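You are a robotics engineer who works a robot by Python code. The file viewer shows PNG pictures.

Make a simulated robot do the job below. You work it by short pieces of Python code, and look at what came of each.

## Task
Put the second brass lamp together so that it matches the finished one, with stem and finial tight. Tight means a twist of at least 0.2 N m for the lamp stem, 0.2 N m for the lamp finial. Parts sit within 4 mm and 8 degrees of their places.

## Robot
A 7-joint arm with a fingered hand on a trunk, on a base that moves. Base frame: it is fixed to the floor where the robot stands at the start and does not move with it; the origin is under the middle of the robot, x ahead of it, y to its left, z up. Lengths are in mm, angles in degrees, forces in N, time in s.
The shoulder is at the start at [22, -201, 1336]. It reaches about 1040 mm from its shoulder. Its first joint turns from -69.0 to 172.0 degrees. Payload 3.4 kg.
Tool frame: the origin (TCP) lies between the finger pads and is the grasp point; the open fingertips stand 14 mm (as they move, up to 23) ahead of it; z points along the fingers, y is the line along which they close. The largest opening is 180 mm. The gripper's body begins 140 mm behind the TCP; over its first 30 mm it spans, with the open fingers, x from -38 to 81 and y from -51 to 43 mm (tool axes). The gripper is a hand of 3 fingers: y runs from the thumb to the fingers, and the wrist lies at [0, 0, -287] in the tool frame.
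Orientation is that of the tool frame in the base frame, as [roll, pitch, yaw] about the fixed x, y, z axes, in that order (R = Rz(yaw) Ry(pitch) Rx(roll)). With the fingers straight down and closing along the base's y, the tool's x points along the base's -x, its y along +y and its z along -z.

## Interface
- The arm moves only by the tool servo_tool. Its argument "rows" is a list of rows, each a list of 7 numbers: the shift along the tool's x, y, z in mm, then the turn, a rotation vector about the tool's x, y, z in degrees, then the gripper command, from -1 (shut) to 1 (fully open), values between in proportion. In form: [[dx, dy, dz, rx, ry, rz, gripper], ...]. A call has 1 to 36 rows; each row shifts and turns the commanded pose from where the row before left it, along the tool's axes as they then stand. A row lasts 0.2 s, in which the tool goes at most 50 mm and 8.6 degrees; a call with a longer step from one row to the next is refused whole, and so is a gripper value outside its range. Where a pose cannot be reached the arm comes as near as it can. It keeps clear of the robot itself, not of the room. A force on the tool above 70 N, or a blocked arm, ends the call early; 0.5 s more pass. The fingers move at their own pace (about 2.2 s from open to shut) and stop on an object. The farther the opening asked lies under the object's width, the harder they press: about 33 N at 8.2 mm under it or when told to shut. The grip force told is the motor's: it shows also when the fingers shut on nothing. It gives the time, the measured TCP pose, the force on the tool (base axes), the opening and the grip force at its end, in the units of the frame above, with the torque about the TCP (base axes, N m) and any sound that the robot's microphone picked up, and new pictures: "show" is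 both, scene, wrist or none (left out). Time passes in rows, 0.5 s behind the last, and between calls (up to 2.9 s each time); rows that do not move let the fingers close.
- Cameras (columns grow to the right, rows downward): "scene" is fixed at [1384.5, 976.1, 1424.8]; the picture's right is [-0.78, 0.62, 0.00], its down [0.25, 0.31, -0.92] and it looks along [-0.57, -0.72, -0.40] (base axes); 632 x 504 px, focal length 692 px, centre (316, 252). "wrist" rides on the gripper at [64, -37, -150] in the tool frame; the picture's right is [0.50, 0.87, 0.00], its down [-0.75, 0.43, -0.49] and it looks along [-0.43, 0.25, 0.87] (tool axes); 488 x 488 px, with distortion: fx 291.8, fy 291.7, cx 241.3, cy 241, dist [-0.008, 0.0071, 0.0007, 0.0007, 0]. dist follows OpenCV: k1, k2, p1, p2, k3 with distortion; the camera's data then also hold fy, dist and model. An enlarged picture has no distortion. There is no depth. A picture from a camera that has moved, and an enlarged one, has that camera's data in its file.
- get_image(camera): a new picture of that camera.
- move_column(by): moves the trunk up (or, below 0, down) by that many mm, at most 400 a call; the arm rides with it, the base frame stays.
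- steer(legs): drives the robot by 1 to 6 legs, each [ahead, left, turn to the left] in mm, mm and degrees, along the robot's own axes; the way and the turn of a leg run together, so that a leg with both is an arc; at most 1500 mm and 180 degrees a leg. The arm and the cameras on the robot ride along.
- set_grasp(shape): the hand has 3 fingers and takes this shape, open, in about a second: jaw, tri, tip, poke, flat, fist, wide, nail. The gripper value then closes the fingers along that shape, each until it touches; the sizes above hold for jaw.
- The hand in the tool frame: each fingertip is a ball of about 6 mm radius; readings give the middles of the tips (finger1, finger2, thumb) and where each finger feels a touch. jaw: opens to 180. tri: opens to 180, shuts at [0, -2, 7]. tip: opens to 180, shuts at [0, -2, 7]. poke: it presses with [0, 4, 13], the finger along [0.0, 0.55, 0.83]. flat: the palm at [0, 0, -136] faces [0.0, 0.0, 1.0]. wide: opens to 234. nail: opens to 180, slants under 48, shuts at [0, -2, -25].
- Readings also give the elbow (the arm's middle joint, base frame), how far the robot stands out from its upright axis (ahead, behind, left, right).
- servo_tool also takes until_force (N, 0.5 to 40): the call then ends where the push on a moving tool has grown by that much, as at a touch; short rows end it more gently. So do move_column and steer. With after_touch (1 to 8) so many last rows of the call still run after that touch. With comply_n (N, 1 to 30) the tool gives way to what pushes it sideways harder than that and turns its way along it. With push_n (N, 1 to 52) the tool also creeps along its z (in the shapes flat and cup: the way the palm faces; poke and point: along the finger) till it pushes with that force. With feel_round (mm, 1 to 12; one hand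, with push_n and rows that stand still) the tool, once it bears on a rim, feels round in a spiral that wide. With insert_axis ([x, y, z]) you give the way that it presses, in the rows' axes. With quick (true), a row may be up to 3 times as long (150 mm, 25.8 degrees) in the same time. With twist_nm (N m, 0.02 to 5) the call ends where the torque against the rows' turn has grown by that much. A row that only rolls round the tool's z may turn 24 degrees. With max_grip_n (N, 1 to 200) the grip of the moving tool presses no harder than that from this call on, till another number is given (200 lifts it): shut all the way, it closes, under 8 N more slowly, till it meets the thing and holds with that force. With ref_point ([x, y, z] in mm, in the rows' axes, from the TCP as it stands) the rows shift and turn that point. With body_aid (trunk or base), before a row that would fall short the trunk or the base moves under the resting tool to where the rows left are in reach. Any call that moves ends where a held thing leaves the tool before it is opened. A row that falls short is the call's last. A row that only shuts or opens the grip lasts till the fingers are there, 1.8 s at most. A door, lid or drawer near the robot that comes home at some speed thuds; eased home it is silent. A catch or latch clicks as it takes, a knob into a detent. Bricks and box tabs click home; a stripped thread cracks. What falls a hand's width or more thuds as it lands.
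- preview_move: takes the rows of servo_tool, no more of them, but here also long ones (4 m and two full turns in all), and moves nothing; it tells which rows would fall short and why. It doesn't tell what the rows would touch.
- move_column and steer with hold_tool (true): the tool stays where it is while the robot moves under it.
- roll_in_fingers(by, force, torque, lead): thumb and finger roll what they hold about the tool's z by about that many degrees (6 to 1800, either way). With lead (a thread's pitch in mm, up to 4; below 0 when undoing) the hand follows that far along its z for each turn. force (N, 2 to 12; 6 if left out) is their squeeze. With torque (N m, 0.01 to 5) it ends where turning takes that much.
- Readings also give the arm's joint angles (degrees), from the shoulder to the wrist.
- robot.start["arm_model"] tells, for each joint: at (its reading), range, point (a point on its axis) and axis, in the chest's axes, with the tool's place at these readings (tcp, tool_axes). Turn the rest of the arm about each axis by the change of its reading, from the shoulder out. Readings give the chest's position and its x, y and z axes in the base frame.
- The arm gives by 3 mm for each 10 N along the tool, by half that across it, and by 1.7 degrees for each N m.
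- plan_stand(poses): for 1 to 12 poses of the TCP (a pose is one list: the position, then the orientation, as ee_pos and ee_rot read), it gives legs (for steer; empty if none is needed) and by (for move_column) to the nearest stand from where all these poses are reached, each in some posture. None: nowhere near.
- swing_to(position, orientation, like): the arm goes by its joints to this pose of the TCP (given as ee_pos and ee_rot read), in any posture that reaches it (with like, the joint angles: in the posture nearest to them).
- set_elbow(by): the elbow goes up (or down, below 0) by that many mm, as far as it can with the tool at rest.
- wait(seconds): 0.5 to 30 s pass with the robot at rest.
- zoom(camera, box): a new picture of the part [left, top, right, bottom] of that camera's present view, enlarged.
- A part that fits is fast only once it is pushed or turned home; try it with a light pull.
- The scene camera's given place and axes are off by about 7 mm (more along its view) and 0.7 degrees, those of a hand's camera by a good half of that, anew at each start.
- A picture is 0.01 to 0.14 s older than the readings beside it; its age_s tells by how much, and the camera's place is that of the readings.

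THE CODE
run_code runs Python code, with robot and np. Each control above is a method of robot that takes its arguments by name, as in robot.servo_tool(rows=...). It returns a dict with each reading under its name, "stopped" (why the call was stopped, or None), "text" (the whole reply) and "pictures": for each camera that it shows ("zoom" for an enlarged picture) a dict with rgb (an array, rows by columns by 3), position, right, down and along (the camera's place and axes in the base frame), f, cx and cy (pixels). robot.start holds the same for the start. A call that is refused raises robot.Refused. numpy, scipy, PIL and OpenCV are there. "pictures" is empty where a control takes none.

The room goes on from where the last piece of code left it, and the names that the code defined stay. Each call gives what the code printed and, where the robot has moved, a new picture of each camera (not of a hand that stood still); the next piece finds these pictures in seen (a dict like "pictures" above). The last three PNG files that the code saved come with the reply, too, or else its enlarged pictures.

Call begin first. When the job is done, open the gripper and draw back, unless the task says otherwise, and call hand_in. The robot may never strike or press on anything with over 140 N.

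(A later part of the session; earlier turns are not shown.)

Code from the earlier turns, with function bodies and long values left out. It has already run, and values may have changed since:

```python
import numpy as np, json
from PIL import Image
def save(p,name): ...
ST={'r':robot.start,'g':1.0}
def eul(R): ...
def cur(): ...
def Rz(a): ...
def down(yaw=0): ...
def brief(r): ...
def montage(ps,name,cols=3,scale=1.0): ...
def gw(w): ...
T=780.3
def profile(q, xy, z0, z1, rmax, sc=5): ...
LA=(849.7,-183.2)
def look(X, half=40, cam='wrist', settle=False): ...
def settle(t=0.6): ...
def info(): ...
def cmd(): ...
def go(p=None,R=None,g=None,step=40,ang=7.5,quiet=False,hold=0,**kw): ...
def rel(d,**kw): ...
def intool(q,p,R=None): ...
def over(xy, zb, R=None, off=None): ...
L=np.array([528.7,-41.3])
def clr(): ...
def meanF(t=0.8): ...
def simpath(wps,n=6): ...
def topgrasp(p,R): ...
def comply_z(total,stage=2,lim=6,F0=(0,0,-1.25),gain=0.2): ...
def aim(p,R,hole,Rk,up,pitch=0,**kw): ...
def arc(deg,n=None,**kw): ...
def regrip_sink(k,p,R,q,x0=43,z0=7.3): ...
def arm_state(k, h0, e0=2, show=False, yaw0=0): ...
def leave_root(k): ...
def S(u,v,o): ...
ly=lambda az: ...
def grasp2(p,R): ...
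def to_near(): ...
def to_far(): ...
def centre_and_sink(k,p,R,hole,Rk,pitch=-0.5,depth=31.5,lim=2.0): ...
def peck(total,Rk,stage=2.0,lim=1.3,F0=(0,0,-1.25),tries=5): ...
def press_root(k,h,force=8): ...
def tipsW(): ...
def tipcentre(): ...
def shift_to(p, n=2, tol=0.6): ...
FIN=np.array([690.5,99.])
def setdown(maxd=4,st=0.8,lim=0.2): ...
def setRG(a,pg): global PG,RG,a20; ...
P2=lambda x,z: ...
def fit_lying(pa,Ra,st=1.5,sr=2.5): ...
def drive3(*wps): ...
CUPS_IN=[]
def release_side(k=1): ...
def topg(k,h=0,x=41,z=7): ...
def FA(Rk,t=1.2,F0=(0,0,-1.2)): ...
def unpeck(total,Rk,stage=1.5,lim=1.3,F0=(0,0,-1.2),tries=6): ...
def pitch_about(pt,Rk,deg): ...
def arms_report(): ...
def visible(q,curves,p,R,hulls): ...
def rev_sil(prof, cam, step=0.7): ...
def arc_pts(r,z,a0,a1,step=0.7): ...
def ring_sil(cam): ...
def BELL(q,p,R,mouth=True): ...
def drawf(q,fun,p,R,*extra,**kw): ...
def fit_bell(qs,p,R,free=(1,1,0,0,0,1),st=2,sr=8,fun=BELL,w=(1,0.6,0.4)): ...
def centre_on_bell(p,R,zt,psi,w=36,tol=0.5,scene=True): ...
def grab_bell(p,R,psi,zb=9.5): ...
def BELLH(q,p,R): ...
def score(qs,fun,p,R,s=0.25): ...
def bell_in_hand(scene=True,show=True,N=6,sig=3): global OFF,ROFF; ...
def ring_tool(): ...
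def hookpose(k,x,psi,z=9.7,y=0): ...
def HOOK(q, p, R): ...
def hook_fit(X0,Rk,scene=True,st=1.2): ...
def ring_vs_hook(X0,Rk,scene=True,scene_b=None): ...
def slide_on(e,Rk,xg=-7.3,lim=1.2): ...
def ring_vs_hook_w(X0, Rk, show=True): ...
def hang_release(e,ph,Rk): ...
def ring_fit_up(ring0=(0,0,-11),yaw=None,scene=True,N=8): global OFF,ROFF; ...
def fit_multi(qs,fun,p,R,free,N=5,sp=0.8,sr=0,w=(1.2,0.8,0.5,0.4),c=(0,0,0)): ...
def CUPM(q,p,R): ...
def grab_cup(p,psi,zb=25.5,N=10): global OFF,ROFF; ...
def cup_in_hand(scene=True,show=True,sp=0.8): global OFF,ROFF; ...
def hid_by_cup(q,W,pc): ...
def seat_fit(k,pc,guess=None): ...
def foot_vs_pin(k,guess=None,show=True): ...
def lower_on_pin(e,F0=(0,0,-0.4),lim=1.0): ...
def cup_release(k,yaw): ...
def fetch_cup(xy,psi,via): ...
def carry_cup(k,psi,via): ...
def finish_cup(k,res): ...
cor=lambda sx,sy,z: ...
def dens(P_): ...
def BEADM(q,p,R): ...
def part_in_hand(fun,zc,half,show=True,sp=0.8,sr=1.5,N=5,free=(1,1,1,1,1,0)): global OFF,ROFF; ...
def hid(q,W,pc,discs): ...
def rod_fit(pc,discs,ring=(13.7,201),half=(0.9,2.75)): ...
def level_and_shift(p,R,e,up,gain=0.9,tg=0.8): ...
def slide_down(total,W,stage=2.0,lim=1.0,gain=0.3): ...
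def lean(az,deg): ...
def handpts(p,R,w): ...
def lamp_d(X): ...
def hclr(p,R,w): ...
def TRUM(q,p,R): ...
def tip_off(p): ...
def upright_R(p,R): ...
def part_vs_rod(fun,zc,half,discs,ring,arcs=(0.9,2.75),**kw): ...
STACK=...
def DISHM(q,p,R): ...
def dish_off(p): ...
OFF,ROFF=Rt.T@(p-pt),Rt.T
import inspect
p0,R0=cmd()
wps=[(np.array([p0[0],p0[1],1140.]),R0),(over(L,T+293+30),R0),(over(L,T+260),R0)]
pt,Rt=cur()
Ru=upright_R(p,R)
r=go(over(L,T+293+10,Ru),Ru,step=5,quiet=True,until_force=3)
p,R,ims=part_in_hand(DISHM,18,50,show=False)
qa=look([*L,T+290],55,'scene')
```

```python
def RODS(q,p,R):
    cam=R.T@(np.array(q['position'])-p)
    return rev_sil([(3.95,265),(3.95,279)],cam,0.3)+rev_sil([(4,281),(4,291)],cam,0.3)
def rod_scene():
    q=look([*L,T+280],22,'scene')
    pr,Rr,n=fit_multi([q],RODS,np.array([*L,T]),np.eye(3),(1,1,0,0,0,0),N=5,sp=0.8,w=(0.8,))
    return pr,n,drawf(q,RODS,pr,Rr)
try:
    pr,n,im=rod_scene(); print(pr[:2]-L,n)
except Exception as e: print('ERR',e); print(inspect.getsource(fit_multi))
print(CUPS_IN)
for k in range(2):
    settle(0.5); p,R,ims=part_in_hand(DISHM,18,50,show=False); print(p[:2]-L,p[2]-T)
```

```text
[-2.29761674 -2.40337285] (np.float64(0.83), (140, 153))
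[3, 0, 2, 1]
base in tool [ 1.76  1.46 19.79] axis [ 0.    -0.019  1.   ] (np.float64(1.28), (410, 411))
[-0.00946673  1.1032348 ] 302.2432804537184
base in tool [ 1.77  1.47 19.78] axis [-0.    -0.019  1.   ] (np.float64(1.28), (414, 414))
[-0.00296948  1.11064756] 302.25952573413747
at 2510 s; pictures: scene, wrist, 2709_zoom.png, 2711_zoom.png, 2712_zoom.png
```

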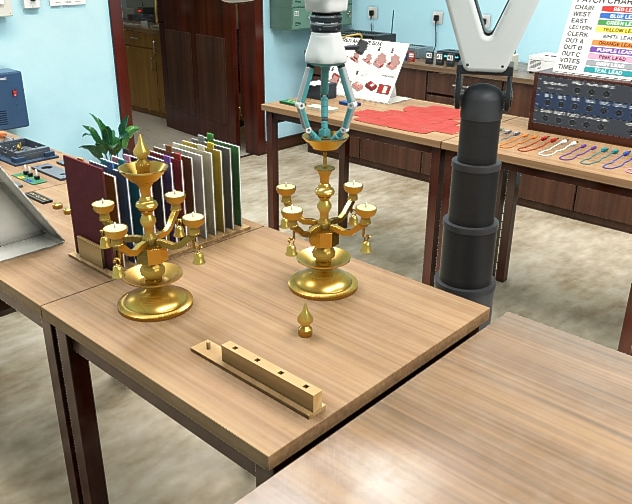

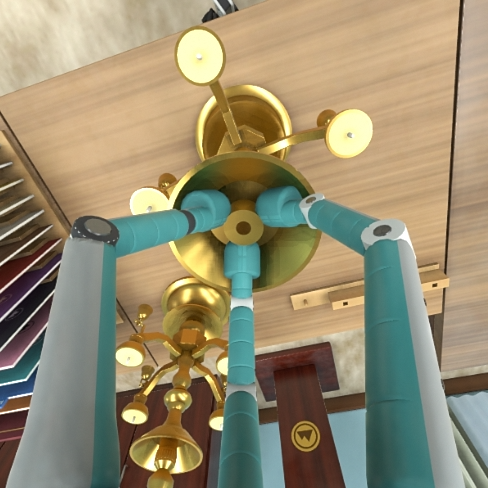

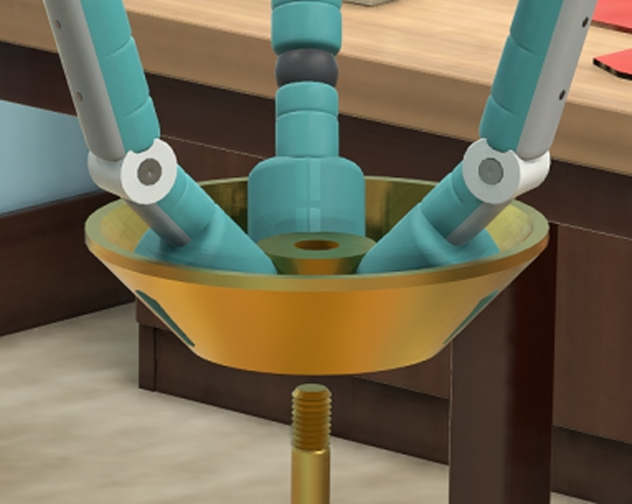

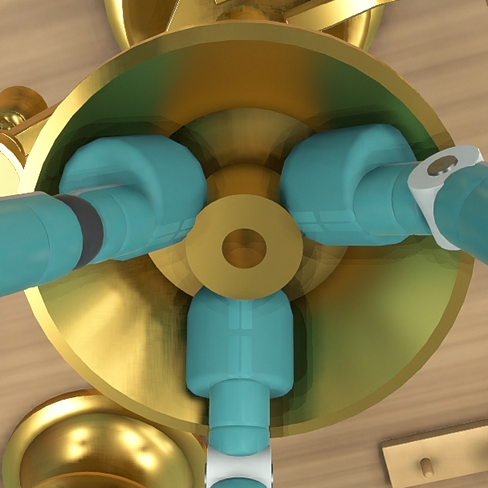

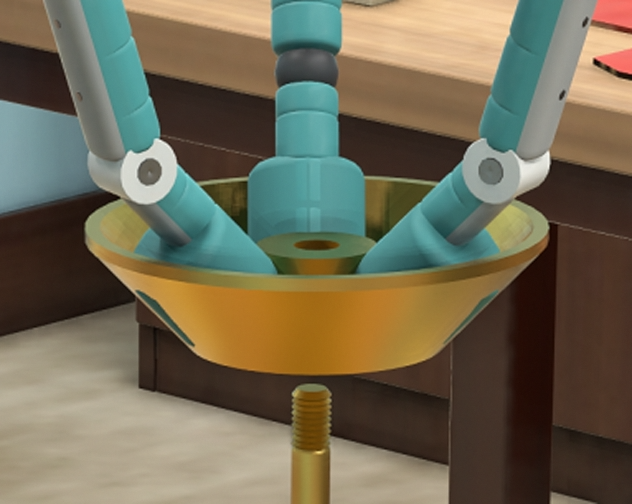

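```python
e=p-np.array([*L,T+293]); level_and_shift(p,R,e,2.5,gain=1.0)
p,R,ims=part_in_hand(DISHM,18,50,show=False); print(p[:2]-L,p[2]-T, meanF())
montage(ims,'z1.png',cols=2)
```

```text
base in tool [ 1.47  1.56 20.22] axis [0.001 0.002 1.   ] (np.float64(1.3), (409, 409))
[-0.95751599 -1.14367401] 294.8590568289135 [ 0.13  0.03 -2.83]
at 2513 s; pictures: scene, wrist, z1.png
```

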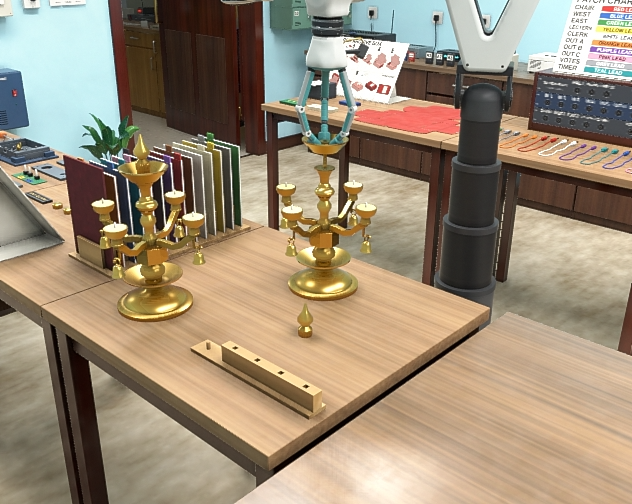

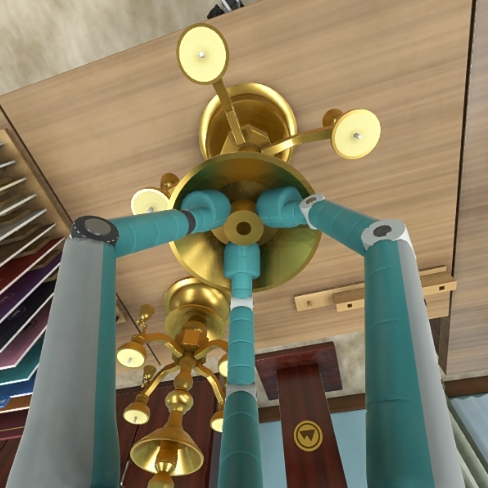

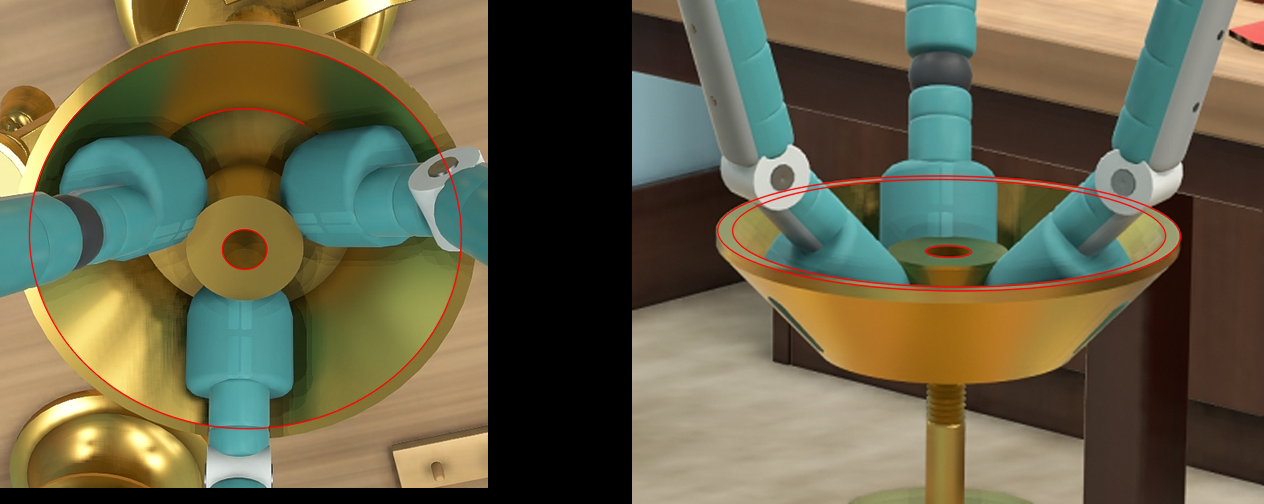

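```python
rel([0.45,0.5,0],alpha=0,quiet=True,hold=1)
d=slide_down(12,2.8,stage=1.5)
pt,Rt=cur(); print((pt+Rt@OFF)-[*L,T]); info()
```

```text
1.5 [ 0.  -0.2  0.1]; 3.0 [-0.   0.3  0.2]; 4.5 [-0.  -0.1  0.1]; 6.0 [ 0.  -0.  -0.2]; 7.5 [-0.4 -0.1 -0.1]; 9.0 [ 0.3 -0.1  0.1]; 10.5 [ 0.1  0.3 -0.2]; 12.0 [-0.1  0.1  0.1]; 
[ 4.15530347e-01 -2.25450917e-01  2.85340781e+02]
tips [[14.2, 8.6, 5.1], [-12.4, 7.6, 6.9], [0.1, -13.8, 7.1]] touch [[10.4, 6.9, 6.1], [-8.5, 7.2, 6.9], [1.5, -9.8, 6.7]] w 18.4 gf 14.5 J [76.1, 66.5, -81.8, 129.6, 82.9, -91.4, 45.9] elbow [472.1, -397.1, 1380.1]
at 2529 s; pictures: scene, wrist
```

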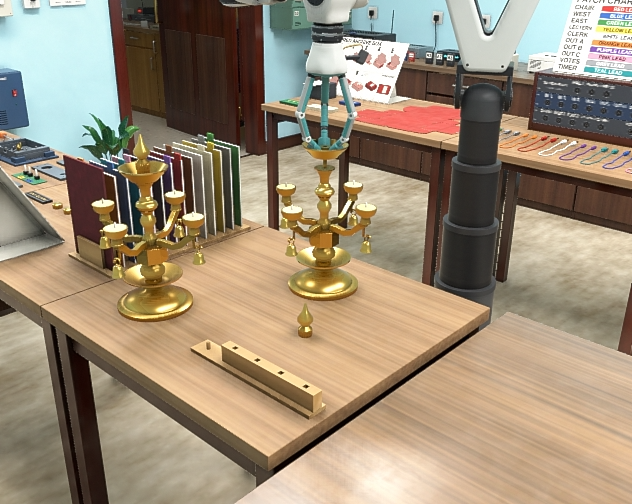

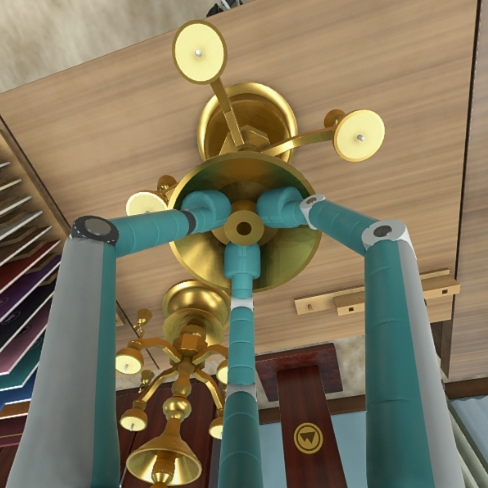

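```python
d=slide_down(30,2.8,stage=2.5,lim=1.3)
pt,Rt=cur(); print((pt+Rt@OFF)-[*L,T]); info()
p,R,ims=part_in_hand(DISHM,18,50,show=True); print(p[:2]-L,p[2]-T, meanF())
```

```text
2.5 [ 0.  -0.2 -0.3]; 5.0 [-0.1  0.  -0.3]; 7.5 [-0.2  0.5 -0. ]; 10.0 [ 0.3  0.1 -0.2]; 12.5 [0.3 0.1 0. ]; 15.0 [ 0.  -0.1 -0.1]; 17.5 [ 0.2 -0.1 -0.2]; 20.0 [ 0.1  0.  -0.2]; 22.5 [-0.   0.3  0. ]; 25.0 [0.3 0.8 0.9]; 27.5 [ 0.  -0.2  5.4]; STOP

[ 7.15530347e-01 -2.54509171e-02  2.60040781e+02]
tips [[14.2, 8.6, 5.1], [-12.1, 8.0, 5.6], [0.1, -13.8, 7.1]] touch [[11.6, 7.3, 5.1], [-8.5, 7.4, 5.4], [0.4, -9.3, 6.8]] w 19.5 gf 13.9 J [73.4, 66.3, -83.0, 128.8, 79.8, -89.2, 45.6] elbow [472.4, -398.8, 1372.5]
base in tool [ 2.02  1.37 18.91] axis [-0.     0.002  1.   ] (np.float64(1.16), (458, 458))
[ 0.24476092 -0.25559576] 261.0308614584826 [ 0.02 -0.21  2.63]
at 2551 s; pictures: scene, wrist, z1.png
```

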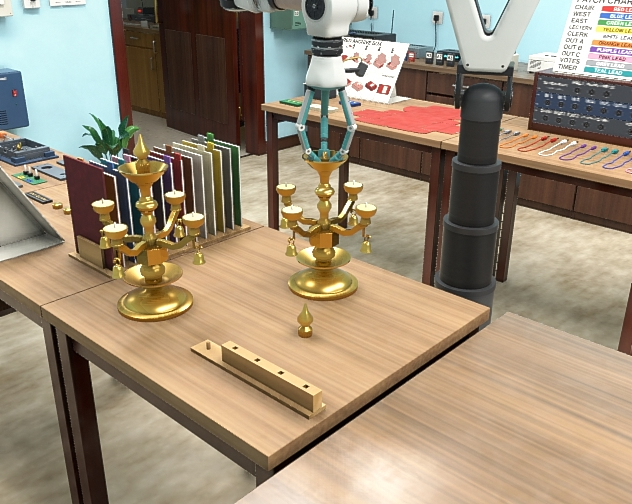

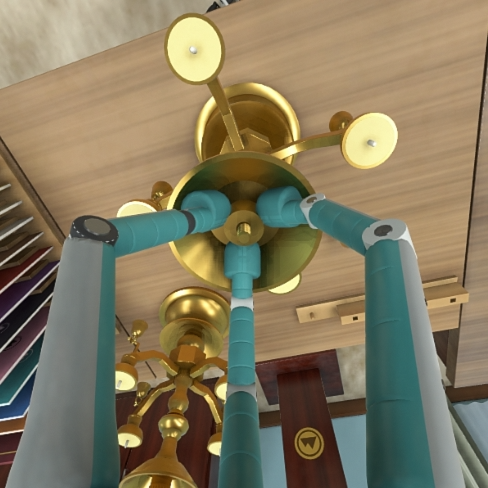

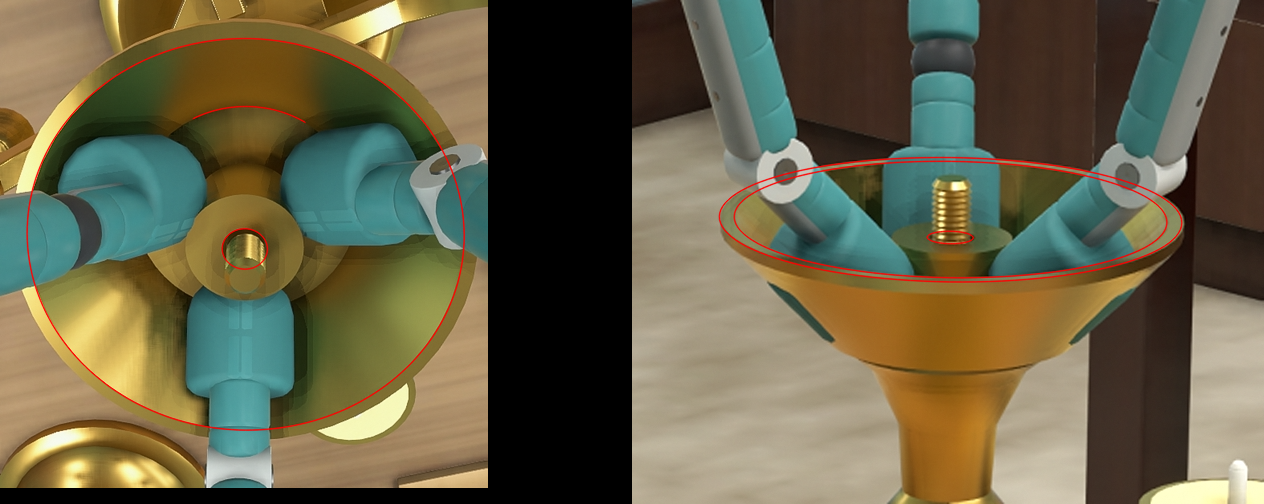

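```python
rel([0,0,0.8],alpha=0,quiet=True,hold=2); print(meanF())
r=go(g=gw(31),hold=4,quiet=True,alpha=0); brief(r); info(); print(meanF())
r=rel([0,0,8],step=2,alpha=0,quiet=True,hold=3); print(r['mean force']); info()
r=rel([0,0,32],step=4,alpha=0,quiet=True,hold=3); brief(r)
r=rel([0,0,40],step=10,quiet=True,hold=3); brief(r)
STACK.append((47,T+260,T+286))
qa=look([*L,T+250],70,'scene'); qb=look([*LA,T+290],80,'scene')
Image.fromarray(np.hstack([profile(qa,L,T+190,T+355,55,5),profile(qb,LA,T+190,T+355,55,5)])).save('z1.png')
```

```text
[0.62 0.03 1.08]
t 2555.3 pos [529.4, -43.3, 1058.6] rot [-178.8, 0.7, 141.7] F [-0.7, 0.4, 0.7] T [0.0, -0.05, -0.04] w 30.5 gf 0.0   
tips [[17.9, 11.1, 7.4], [-18.3, 11.0, 6.1], [-0.7, -21.4, 7.1]] touch [None, [-28.6, 11.7, 6.8], None] w 30.5 gf 0.0 J [73.3, 66.2, -83.1, 128.8, 79.7, -89.2, 45.6] elbow [474.2, -397.1, 1369.9]
[-0.6   0.09  0.72]
[0.04, -0.42, 0.3]
tips [[18.9, 10.9, 6.9], [-18.9, 10.8, 7.2], [-0.7, -21.4, 7.1]] touch None w 31.0 gf 0.1 J [74.7, 66.3, -83.7, 129.0, 80.6, -89.3, 45.8] elbow [472.3, -395.0, 1377.4]
t 2559.9 pos [529.9, -42.7, 1099.5] rot [-178.8, 0.7, 141.7] F [-1.3, 0.2, 0.2] T [0.04, -0.01, -0.01] w 31.0 gf 0.0   
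t 2561.4 pos [527.6, -42.0, 1137.1] rot [-178.8, 0.7, 141.7] F [0.4, -0.1, 0.2] T [-0.01, -0.02, 0.02] w 31.0 gf 0.2
at 2561 s; pictures: scene, wrist, z1.png
```

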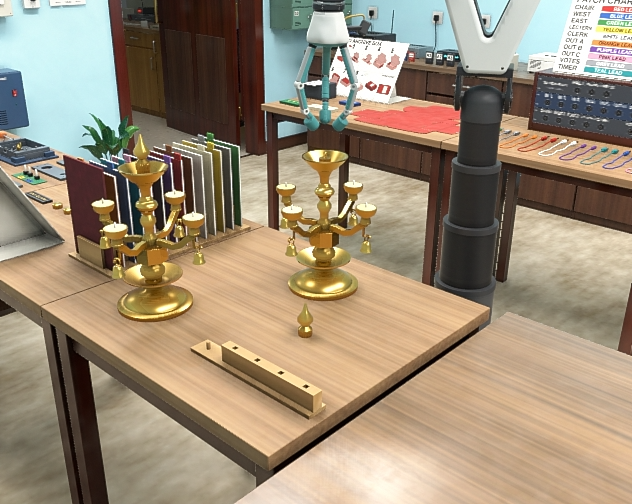

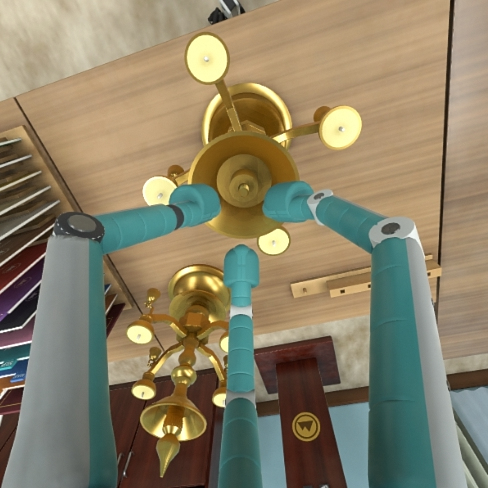

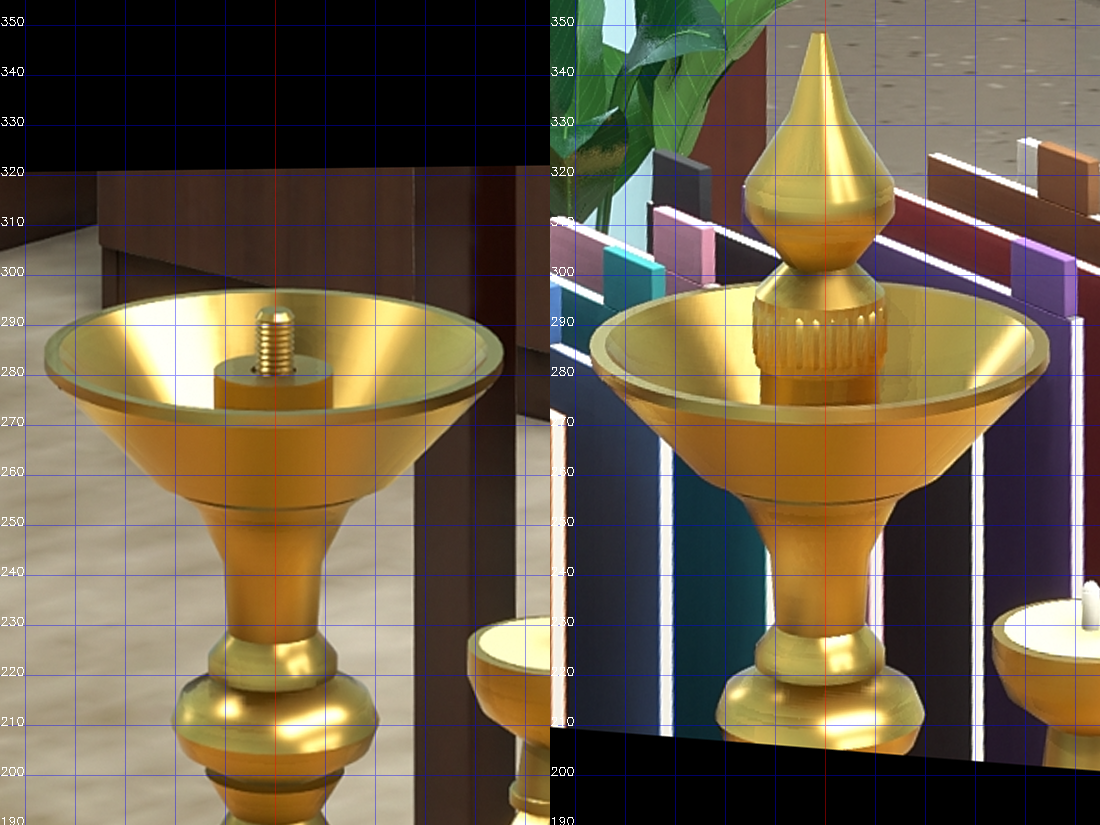

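```python
qa=look([*FIN,T+33],42,'scene')
Image.fromarray(profile(qa,FIN,T-10,T+75,25,10)).save('z1.png')
for psi in (-38,-68,-8,22):
    R0=down(psi)
    print(psi); simpath([(np.array([*L,1170.]),R0),(np.array([*FIN,1170.]),R0),(np.array([*FIN,T+15.5]),R0)],n=10)
```

```text
-38
sim end [ 61.  26. -88.  53.  75. -65.  52.] ik err 0.1 worst (34, 'stack1')
-68
sim end [ 61.  26. -89.  53.  75. -65. 120.] ik err 0.1 worst (34, 'stack1')
-8
sim end [ 61.  26. -89.  53.  75. -65. 128.] ik err 0.1 worst (34, 'stack1')
22
sim end [ 61.  26. -89.  53.  75. -65. 106.] ik err 0.1 worst (34, 'stack1')
at 2561 s; pictures: z1.png
```

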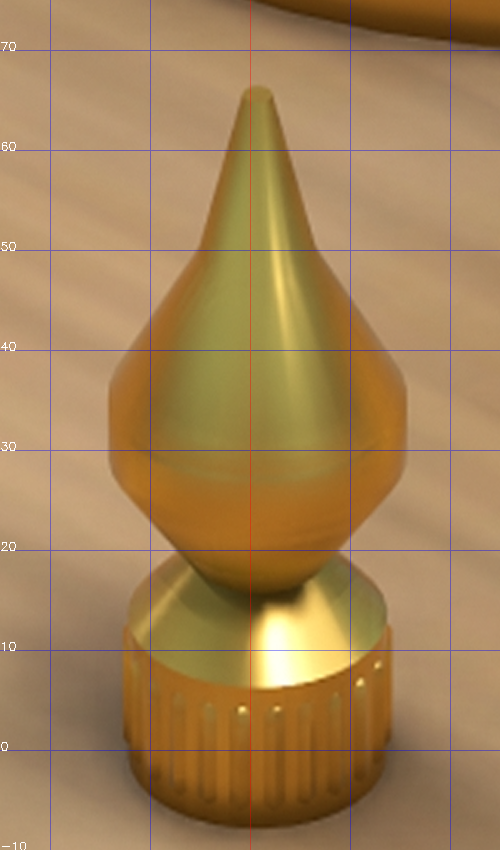

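```python
R0=down(-38)
r=go([*L,1170],R0,g=gw(42),step=15,quiet=True)
r=go([*FIN,1170],R0,step=25,quiet=True); brief(r); print(clr())
for z in (1050,980,920):
    r=go([*FIN,z],R0,step=22,quiet=True); print(z,clr(),ST['r']['elbow'],ST['r']['joint angles'])
simpath([(np.array([*FIN,T+15.5]),R0)])
```

```text
t 2569.2 pos [689.4, 100.3, 1170.8] rot [-179.9, 0.1, 12.0] F [-0.4, 0.1, 0.5] T [0.05, -0.01, -0.01] w 42.1 gf 0.1   
(275, 'stack1')
1050 (179, 'stack1') [512.4, -199.2, 1477.4] [104.1, 35.0, -124.2, 83.7, 105.3, -66.1, 155.0]
980 (138, 'stack1') [518.1, -183.2, 1437.1] [98.1, 32.9, -125.9, 80.3, 103.2, -60.5, 154.7]
920 (104, 'cup0') [515.4, -168.4, 1398.9] [91.1, 30.9, -125.3, 75.0, 101.0, -56.9, 153.6]
sim end [  76.   23. -123.   55.  102.  -51.  145.] ik err 0.1 worst (63, 'stack1')
at 2573 s; pictures: scene, wrist
```

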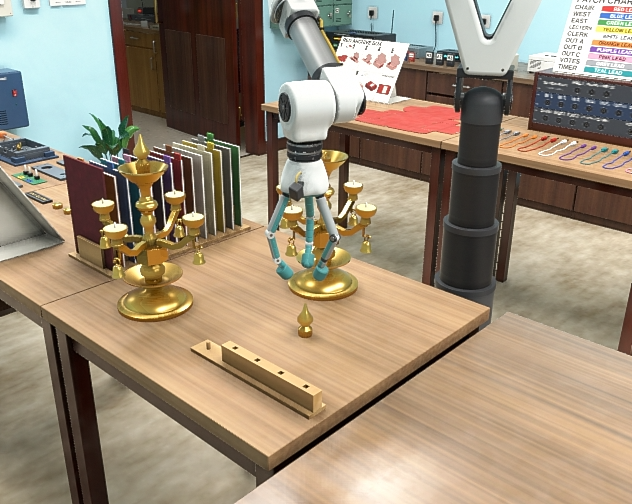

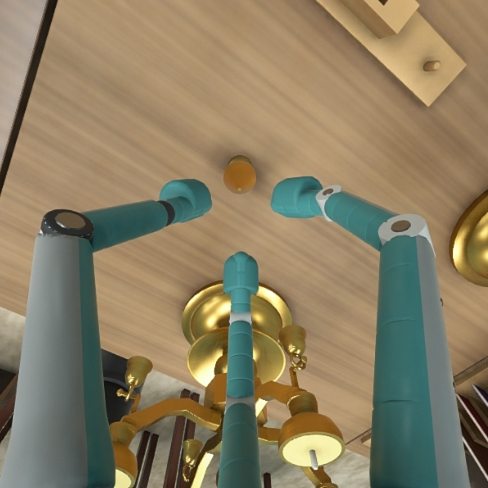

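```python
R0=np.diag([-1.,1,-1])
def down(yaw=0): return Rz(yaw)@np.diag([-1.,1,-1])
print(eul(down(-38)))
r=go([*FIN,1000],None,step=20,quiet=True)
r=go([*FIN,1000],down(-100),quiet=True); print(r['joint angles'],clr())
r=go([*FIN,1000],down(-38),quiet=True); print(r['joint angles'],clr())
r=go([*FIN,900],down(-38),step=20,quiet=True); brief(r); print(r['joint angles'],clr(),r['elbow'])
simpath([(np.array([*FIN,T+15.5]),down(-38))])
FPROF=[(13,0),(13.2,13.3),(6.6,20),(14.9,30.5),(14.9,35),(5.7,50),(1.5,65.5)]
def FINM(q,p,R):
    cam=R.T@(np.array(q['position'])-p); a=np.arctan2(cam[1],cam[0]); el=np.arctan2(cam[2]-30,np.hypot(*cam[:2]))
    if el>0.8: return [arc_pts(14.95,33,a-np.pi,a+np.pi,0.6)]
    return rev_sil([(8.5,22.5),(14.0,29.3)],cam,0.5)+rev_sil([(14.9,31),(14.9,35)],cam,0.5)+rev_sil([(14.2,36.2),(6.3,49)],cam,0.5)+rev_sil([(5.5,51),(1.7,64.7)],cam,0.5)
settle()
pf=np.array([*FIN,T]); qs=[look(pf+[0,0,33],30),look(pf+[0,0,33],40,'scene')]
pf,Rf,n=fit_multi(qs,FINM,pf,np.eye(3),(1,1,0,0,0,0),N=6,sp=1.2); print(pf,n)
montage([drawf(x,FINM,pf,Rf) for x in qs],'z1.png',cols=2)
```

```text
[180.   0. 142.]
[93.6, 35.2, -117.8, 80.0, 97.8, -65.5, 87.5] (149, 'stack1')
[91.7, 36.0, -114.7, 79.9, 95.9, -67.1, 25.5] (138, 'stack1')
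t 2581.4 pos [689.0, 98.6, 900.1] rot [-179.9, -0.3, 141.9] F [0.1, 1.0, -0.4] T [-0.04, -0.02, 0.01] w 42.1 gf 0.1   
[81.2, 31.8, -114.0, 70.9, 92.2, -60.6, 23.2] (94, 'cup0') [509.1, -172.9, 1367.0]
sim end [  69.   23. -112.   50.   94.  -54.   13.] ik err 0.1 worst (57, 'stack1')
[690.02586201  99.49944199 780.3       ] (np.float64(1.67), (229, 252))
at 2582 s; pictures: scene, wrist, z1.png
```

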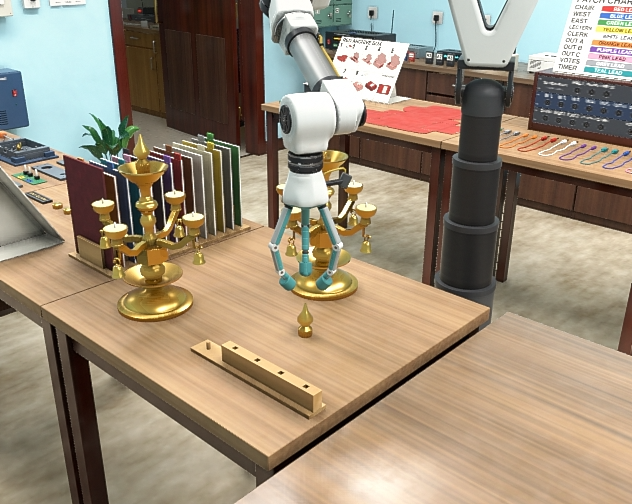

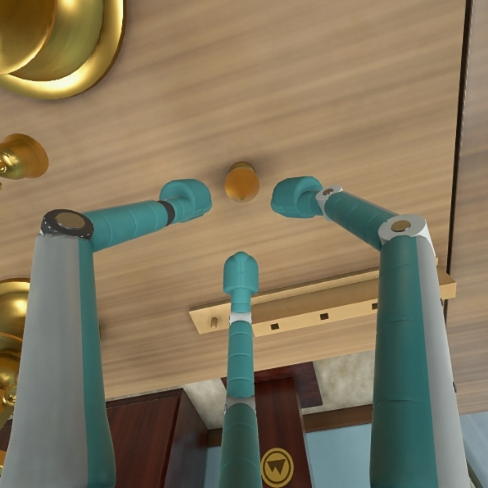

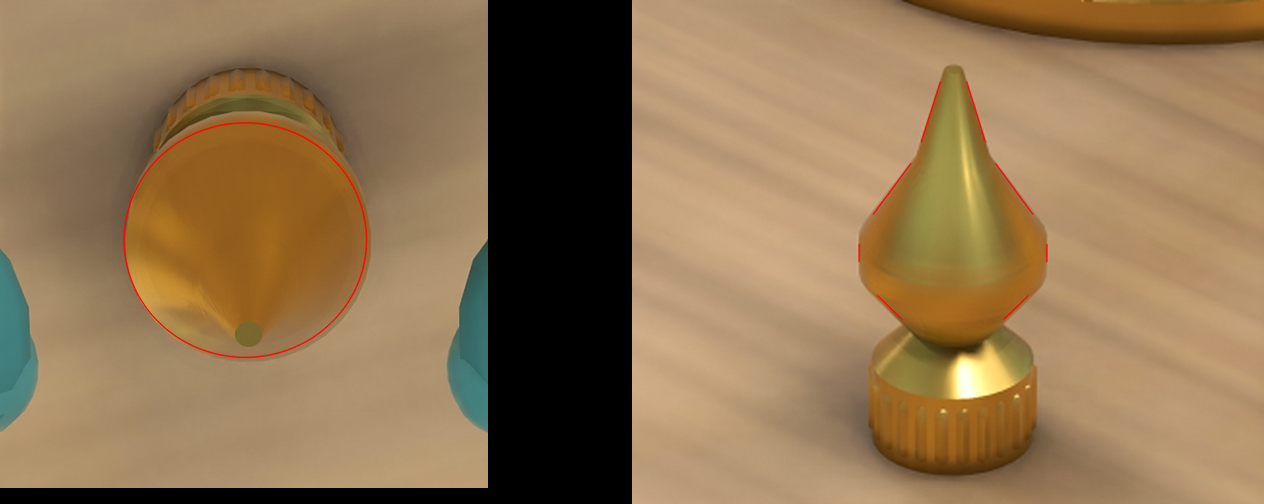

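```python
FIN=pf[:2].copy()
def FINM(q,p,R):
    cam=R.T@(np.array(q['position'])-p); a=np.arctan2(cam[1],cam[0]); el=np.arctan2(cam[2]-30,np.hypot(*cam[:2]))
    if el>0.8: return [arc_pts(1.5,66,a-np.pi,a+np.pi,0.12),arc_pts(15.1,30.5,a-1.2,a+1.2,0.6),arc_pts(15.1,35,a+1.8,a+2*np.pi-1.8,0.6),arc_pts(13,0,a-0.5,a+0.5,0.3)]
    return rev_sil([(8.5,22.5),(14.0,29.3)],cam,0.5)+rev_sil([(14.9,31),(14.9,35)],cam,0.5)+rev_sil([(14.2,36.2),(6.3,49)],cam,0.5)+rev_sil([(5.5,51),(1.7,64.7)],cam,0.5)
r=go([*FIN,T+75],down(-38),step=10,quiet=True); shift_to([*FIN,T+75])
r=go([*FIN,T+30],down(-38),step=4,quiet=True,until_force=3); brief(r); print(clr(),r['elbow']); settle(); info()
qs=[look(pf+[0,0,33],30),look(pf+[0,0,33],40,'scene')]
pf,Rf,n=fit_multi(qs,FINM,pf,np.eye(3),(1,1,0,0,0,0),N=6,sp=1.2); print(pf,n, intool(qs[0],pf,Rf)[0])
montage([drawf(x,FINM,pf,Rf) for x in qs],'z1.png',cols=2)
```

```text
t 2589.8 pos [690.4, 97.8, 810.6] rot [179.8, 0.2, 141.9] F [-0.5, -0.4, 0.4] T [-0.02, -0.01, 0.02] w 42.1 gf 0.0   
(65, 'cup1') [489.9, -144.1, 1297.0]
tips [[24.4, 13.6, 8.0], [-23.5, 13.6, 7.1], [0.4, -26.6, 7.0]] touch None w 42.1 gf 0.0 J [71.7, 25.9, -112.2, 57.8, 90.7, -55.7, 18.2] elbow [489.9, -144.1, 1297.0]
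[689.79451308  99.72721592 780.3       ] (np.float64(1.77), (306, 306)) [ 1.3992095   0.60764835 30.20649758]
at 2590 s; pictures: scene, wrist, z1.png
```

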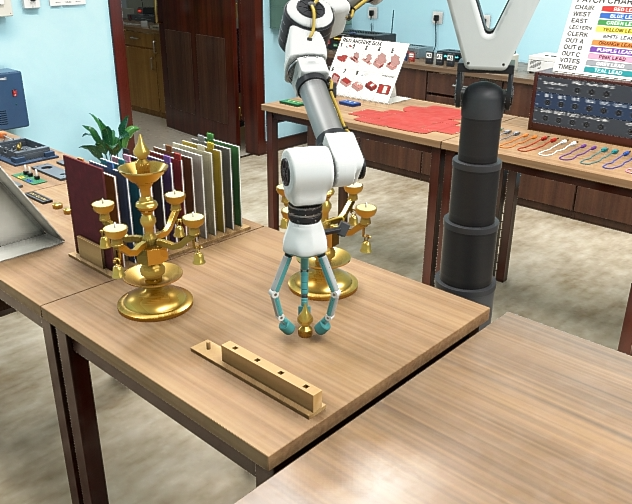

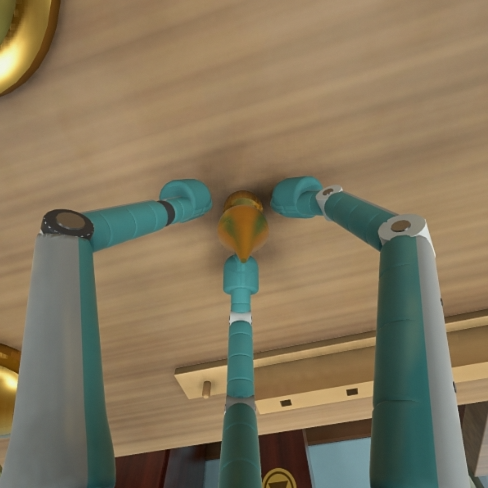

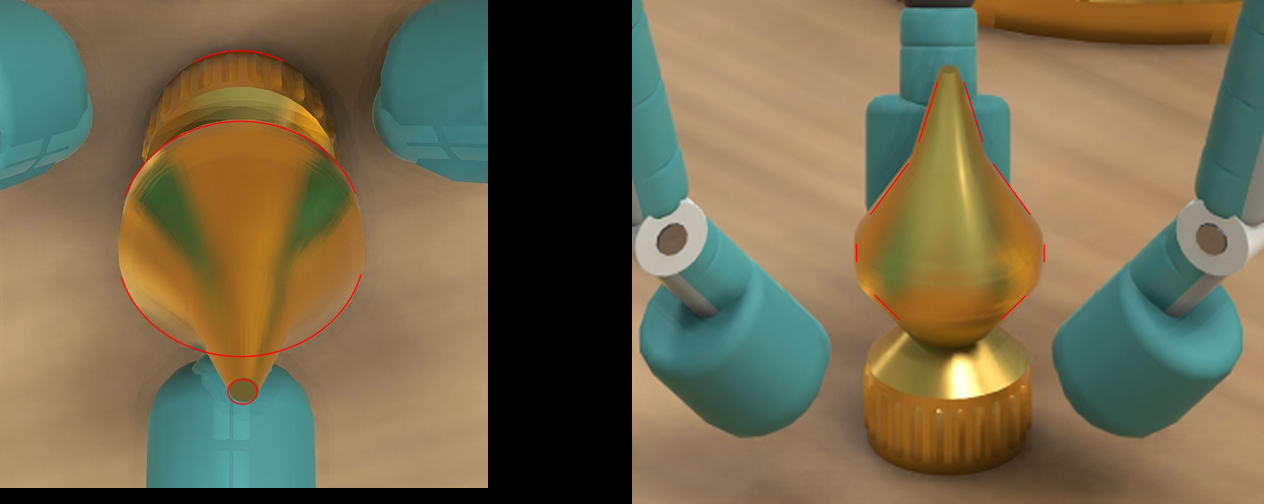

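```python
sh=cur()[1]@np.array([0.6,0.3,0]); r=rel([sh[0],sh[1],-14.8],step=2.5,alpha=0,quiet=True,hold=3,until_force=3); brief(r); print(r.get('mean force'), clr())
r=go(g=gw(32),hold=2,quiet=True,alpha=0)
r=go(g=gw(15),hold=5,quiet=True,alpha=0,max_grip_n=12); brief(r); info(); print(meanF())
pt,Rt=cur(); OFF=Rt.T@(np.array([*pf[:2],T])-pt); ROFF=Rt.T@np.eye(3); print(OFF)
r=rel([0,0,15],step=2.5,alpha=0,quiet=True,hold=4); brief(r); print(r['mean force']); info()
p,R,_=part_in_hand(FINM,33,38); print(p-[*FIN,T])
```

```text
t 2592.4 pos [689.5, 99.0, 795.2] rot [179.8, 0.2, 142.0] F [-0.4, -0.6, -1.1] T [0.0, 0.0, 0.02] w 42.1 gf 0.0   
[-0.07, 0.24, 0.36] (58, 'stack1')
t 2595.3 pos [690.0, 98.8, 794.9] rot [179.8, 0.3, 141.9] F [-0.2, -0.5, -0.1] T [-0.01, -0.01, 0.01] w 22.9 gf 12.0   
tips [[15.4, 8.7, 6.8], [-13.0, 8.2, 7.3], [-0.3, -15.0, 5.6]] touch [[10.4, 7.4, 7.5], [-9.8, 7.3, 6.9], [1.4, -12.2, 5.9]] w 22.9 gf 12.0 J [70.7, 24.1, -113.4, 54.6, 92.4, -54.2, 16.7] elbow [482.9, -133.4, 1292.6]
[-0.03 -0.31 -0.09]
[ 1.27587497 -0.32097224 15.39250395]
t 2598.2 pos [689.0, 97.9, 810.8] rot [179.8, 0.3, 141.9] F [-0.4, -0.1, -1.0] T [0.0, 0.0, 0.01] w 23.0 gf 11.9   
[0.09, -0.01, -1.68]
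tips [[15.0, 8.3, 7.1], [-13.0, 8.2, 7.3], [-0.3, -15.0, 5.6]] touch [[11.8, 6.6, 6.9], [-8.9, 7.3, 7.3], [1.3, -11.4, 5.8]] w 23.0 gf 11.9 J [72.4, 25.9, -113.4, 58.4, 91.5, -55.2, 18.6] elbow [492.0, -142.0, 1300.6]
base in tool [ 1.27  0.75 15.31] axis [0.013 0.019 1.   ] (np.float64(1.6), (273, 305))
[-1.39331268  0.52198803 15.42426313]
at 2598 s; pictures: scene, wrist, z1.png
```

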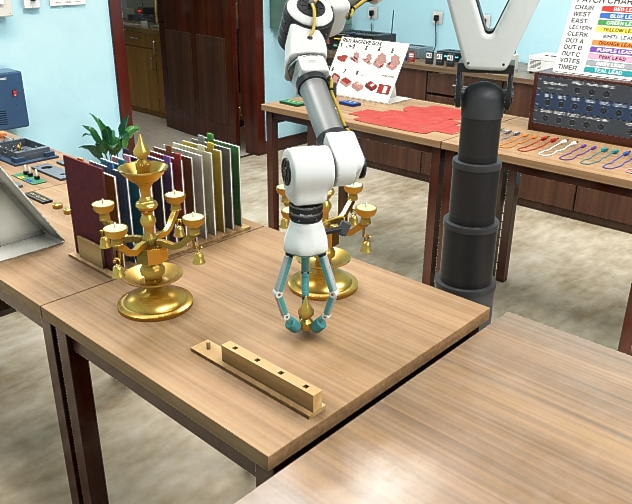

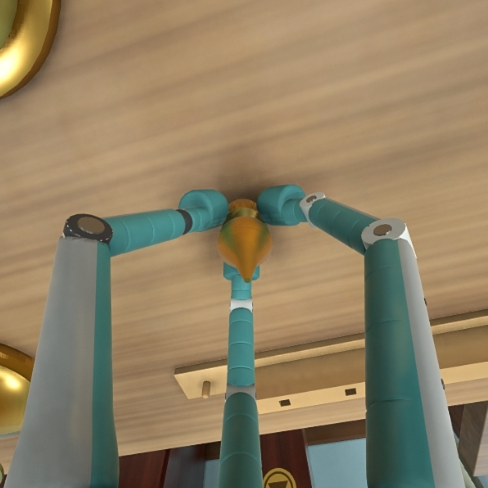

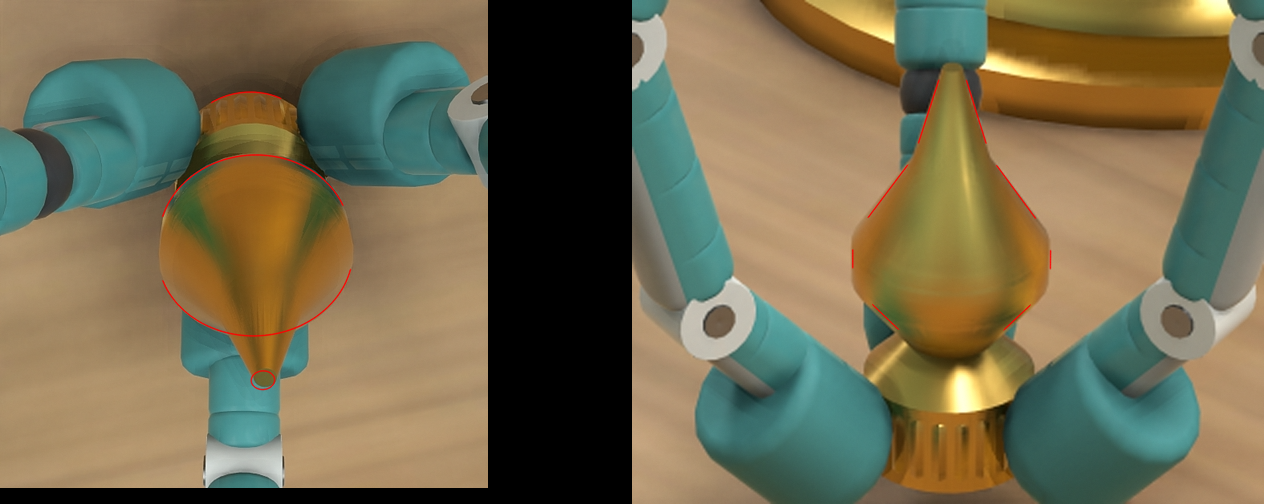

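```python
pc,Rc=cmd()
r=go([pc[0],pc[1],1140],Rc,step=15,quiet=True); brief(r); print(clr())
p,R,_=part_in_hand(FINM,33,38,show=False)
Ru=upright_R(p,R)
r=go(over(L,T+293+40,Ru),Ru,step=15,quiet=True); brief(r)
r=go(over(L,T+293+12,Ru),Ru,step=5,quiet=True,until_force=3); brief(r); settle(); info()
p,R,ims=part_in_hand(FINM,33,38,show=False); print(p-[*L,T+293])
def TOPM(q,p,R):
    cam=R.T@(np.array(q['position'])-p); a=np.arctan2(cam[1],cam[0])
    if 'tool' in q: return [arc_pts(42.85,285,a-0.6,a+0.6,1.0)]
    return [arc_pts(45.8,285,a-1.2,a+1.2,2)]
qa=look([*L,T+285],50); qb=look([*L,T+295],30,'scene')
montage(ims+[qa['rgb'],qb['rgb']],'z1.png',cols=2)
```

```text
t 2603.1 pos [688.6, 100.1, 1141.6] rot [179.9, 0.2, 141.9] F [-0.3, 0.6, -1.2] T [0.02, 0.0, 0.01] w 22.5 gf 12.4   
(248, 'stack1')
base in tool [ 1.45  0.85 15.13] axis [0.011 0.003 1.   ] (np.float64(0.97), (224, 242))
t 2607.3 pos [527.9, -41.4, 1129.5] rot [179.9, 0.6, 142.0] F [0.1, -1.4, -2.1] T [-0.01, 0.0, 0.02] w 23.0 gf 12.0   
t 2608.9 pos [527.8, -42.3, 1101.1] rot [179.4, 0.5, 141.8] F [-0.7, -0.9, -2.6] T [-0.04, 0.0, 0.0] w 22.3 gf 11.6   
tips [[13.5, 8.5, 6.8], [-13.0, 8.2, 7.3], [-0.3, -15.0, 5.6]] touch [[11.4, 7.5, 7.2], [-10.4, 7.0, 7.1], [1.2, -11.3, 6.5]] w 22.3 gf 11.9 J [107.4, 66.6, -113.7, 131.8, 88.9, -80.0, 47.1] elbow [474.4, -399.8, 1454.1]
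base in tool [ 1.45  0.49 14.24] axis [-0.02  -0.005  1.   ] (np.float64(1.2), (260, 260))
[-1.28839302  0.04760775 13.24770869]
at 2609 s; pictures: scene, wrist, z1.png
```

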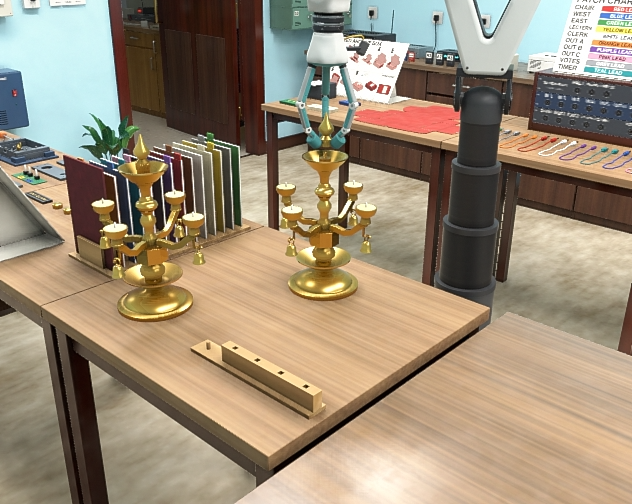

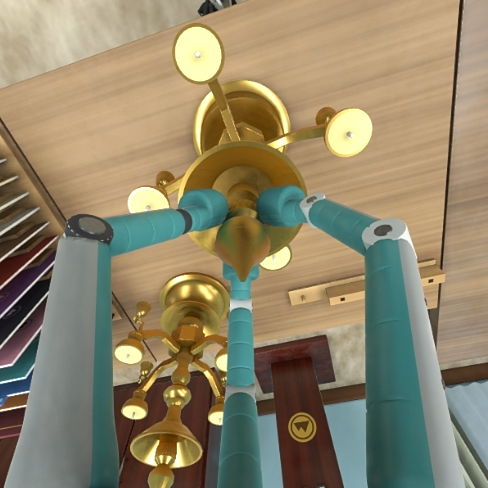

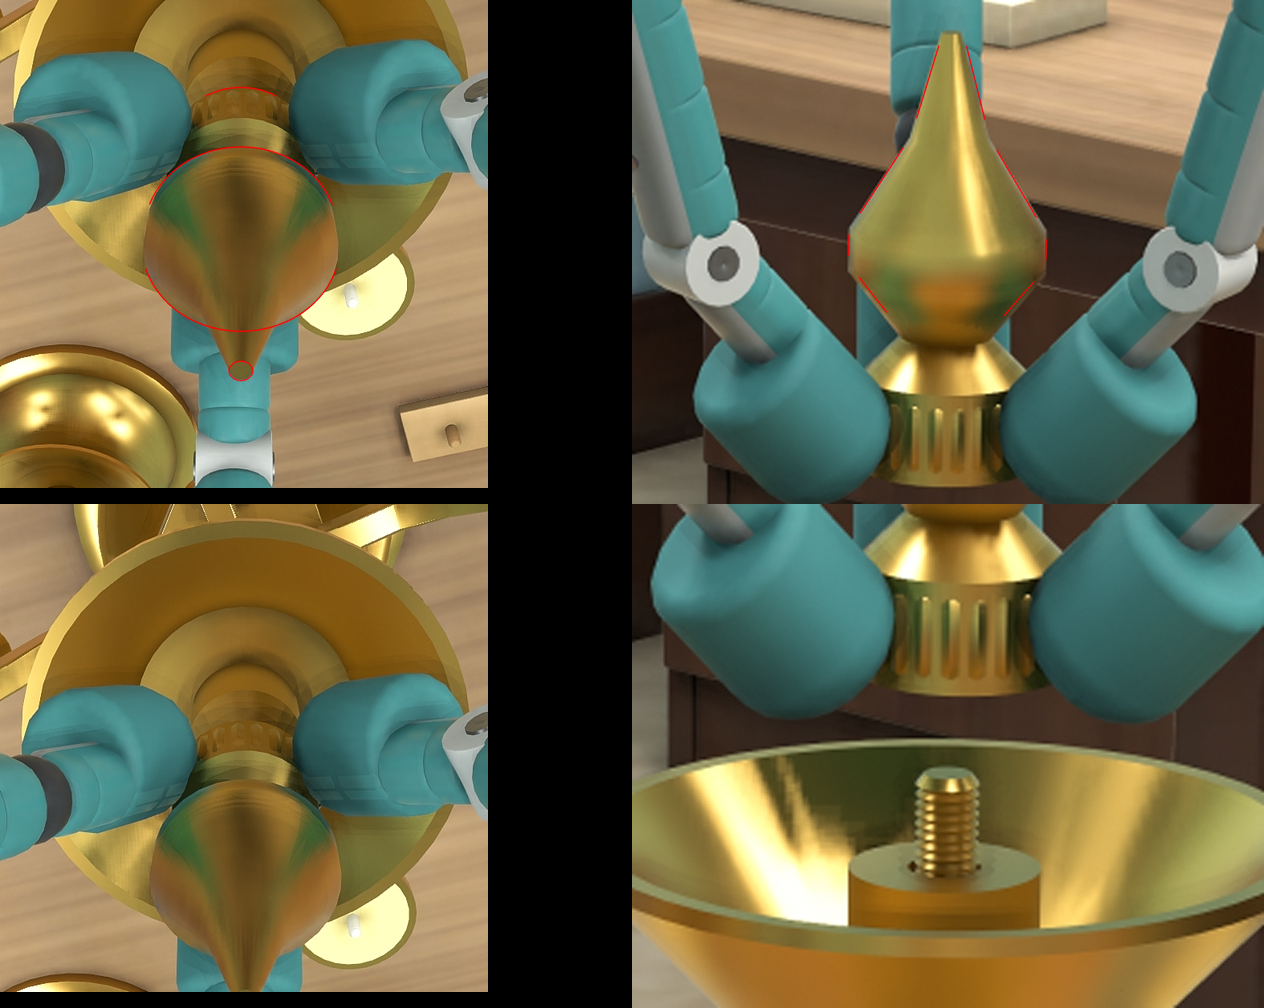

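```python
def TOPM(q,p,R):
    cam=R.T@(np.array(q['position'])-p); a=np.arctan2(cam[1],cam[0])
    if 'tool' in q: return [arc_pts(42.85,285,a-1.15,a+1.15,1.0),arc_pts(24.2,264,a-0.8,a+0.8,1.0)]
    return rev_sil([(12,275),(12,280.5)],cam,0.2)+[arc_pts(42.85,285,a-0.7,a+0.7,1.5)]
def fin_vs_rod():
    p,R,a=part_in_hand(FINM,33,38,show=False)
    qs=[look([*L,T+285],50),look([*L,T+285],40,'scene')]
    pr,Rr,n=fit_multi(qs,TOPM,np.array([*L,T]),np.eye(3),(1,1,0,0,0,0),N=6,sp=0.8,w=(0.8,0.6))
    e=p-(pr+[0,0,293]); print('dish',(pr[:2]-L).round(2),n,'base-rodtop',e.round(2))
    montage(a+[drawf(x,TOPM,pr,Rr) for x in qs],'z1.png',cols=2,scale=0.9); return e,p,R
e,p,R=fin_vs_rod()
level_and_shift(p,R,e,4,gain=0.9,tg=0.7)
e,p,R=fin_vs_rod(); info()
```

```text
base in tool [ 1.48  0.51 14.21] axis [-0.02  -0.006  1.   ] (np.float64(1.17), (259, 259))
dish [0.9  0.39] (np.float64(1.7), (183, 197)) base-rodtop [-2.19 -0.31 13.28]
base in tool [ 1.51  0.71 14.3 ] axis [0.003 0.007 1.   ] (np.float64(1.35), (253, 253))
dish [ 1.04 -0.19] (np.float64(1.52), (178, 231)) base-rodtop [0.52 0.32 3.36]
tips [[13.5, 8.5, 6.8], [-13.0, 8.2, 7.3], [-0.3, -15.0, 5.6]] touch [[10.6, 7.1, 7.4], [-9.7, 8.0, 7.6], [1.5, -11.9, 5.6]] w 23.2 gf 11.4 J [106.1, 66.3, -113.9, 130.4, 88.7, -79.1, 46.0] elbow [475.5, -398.6, 1451.9]
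at 2612 s; pictures: scene, wrist, z1.png
```

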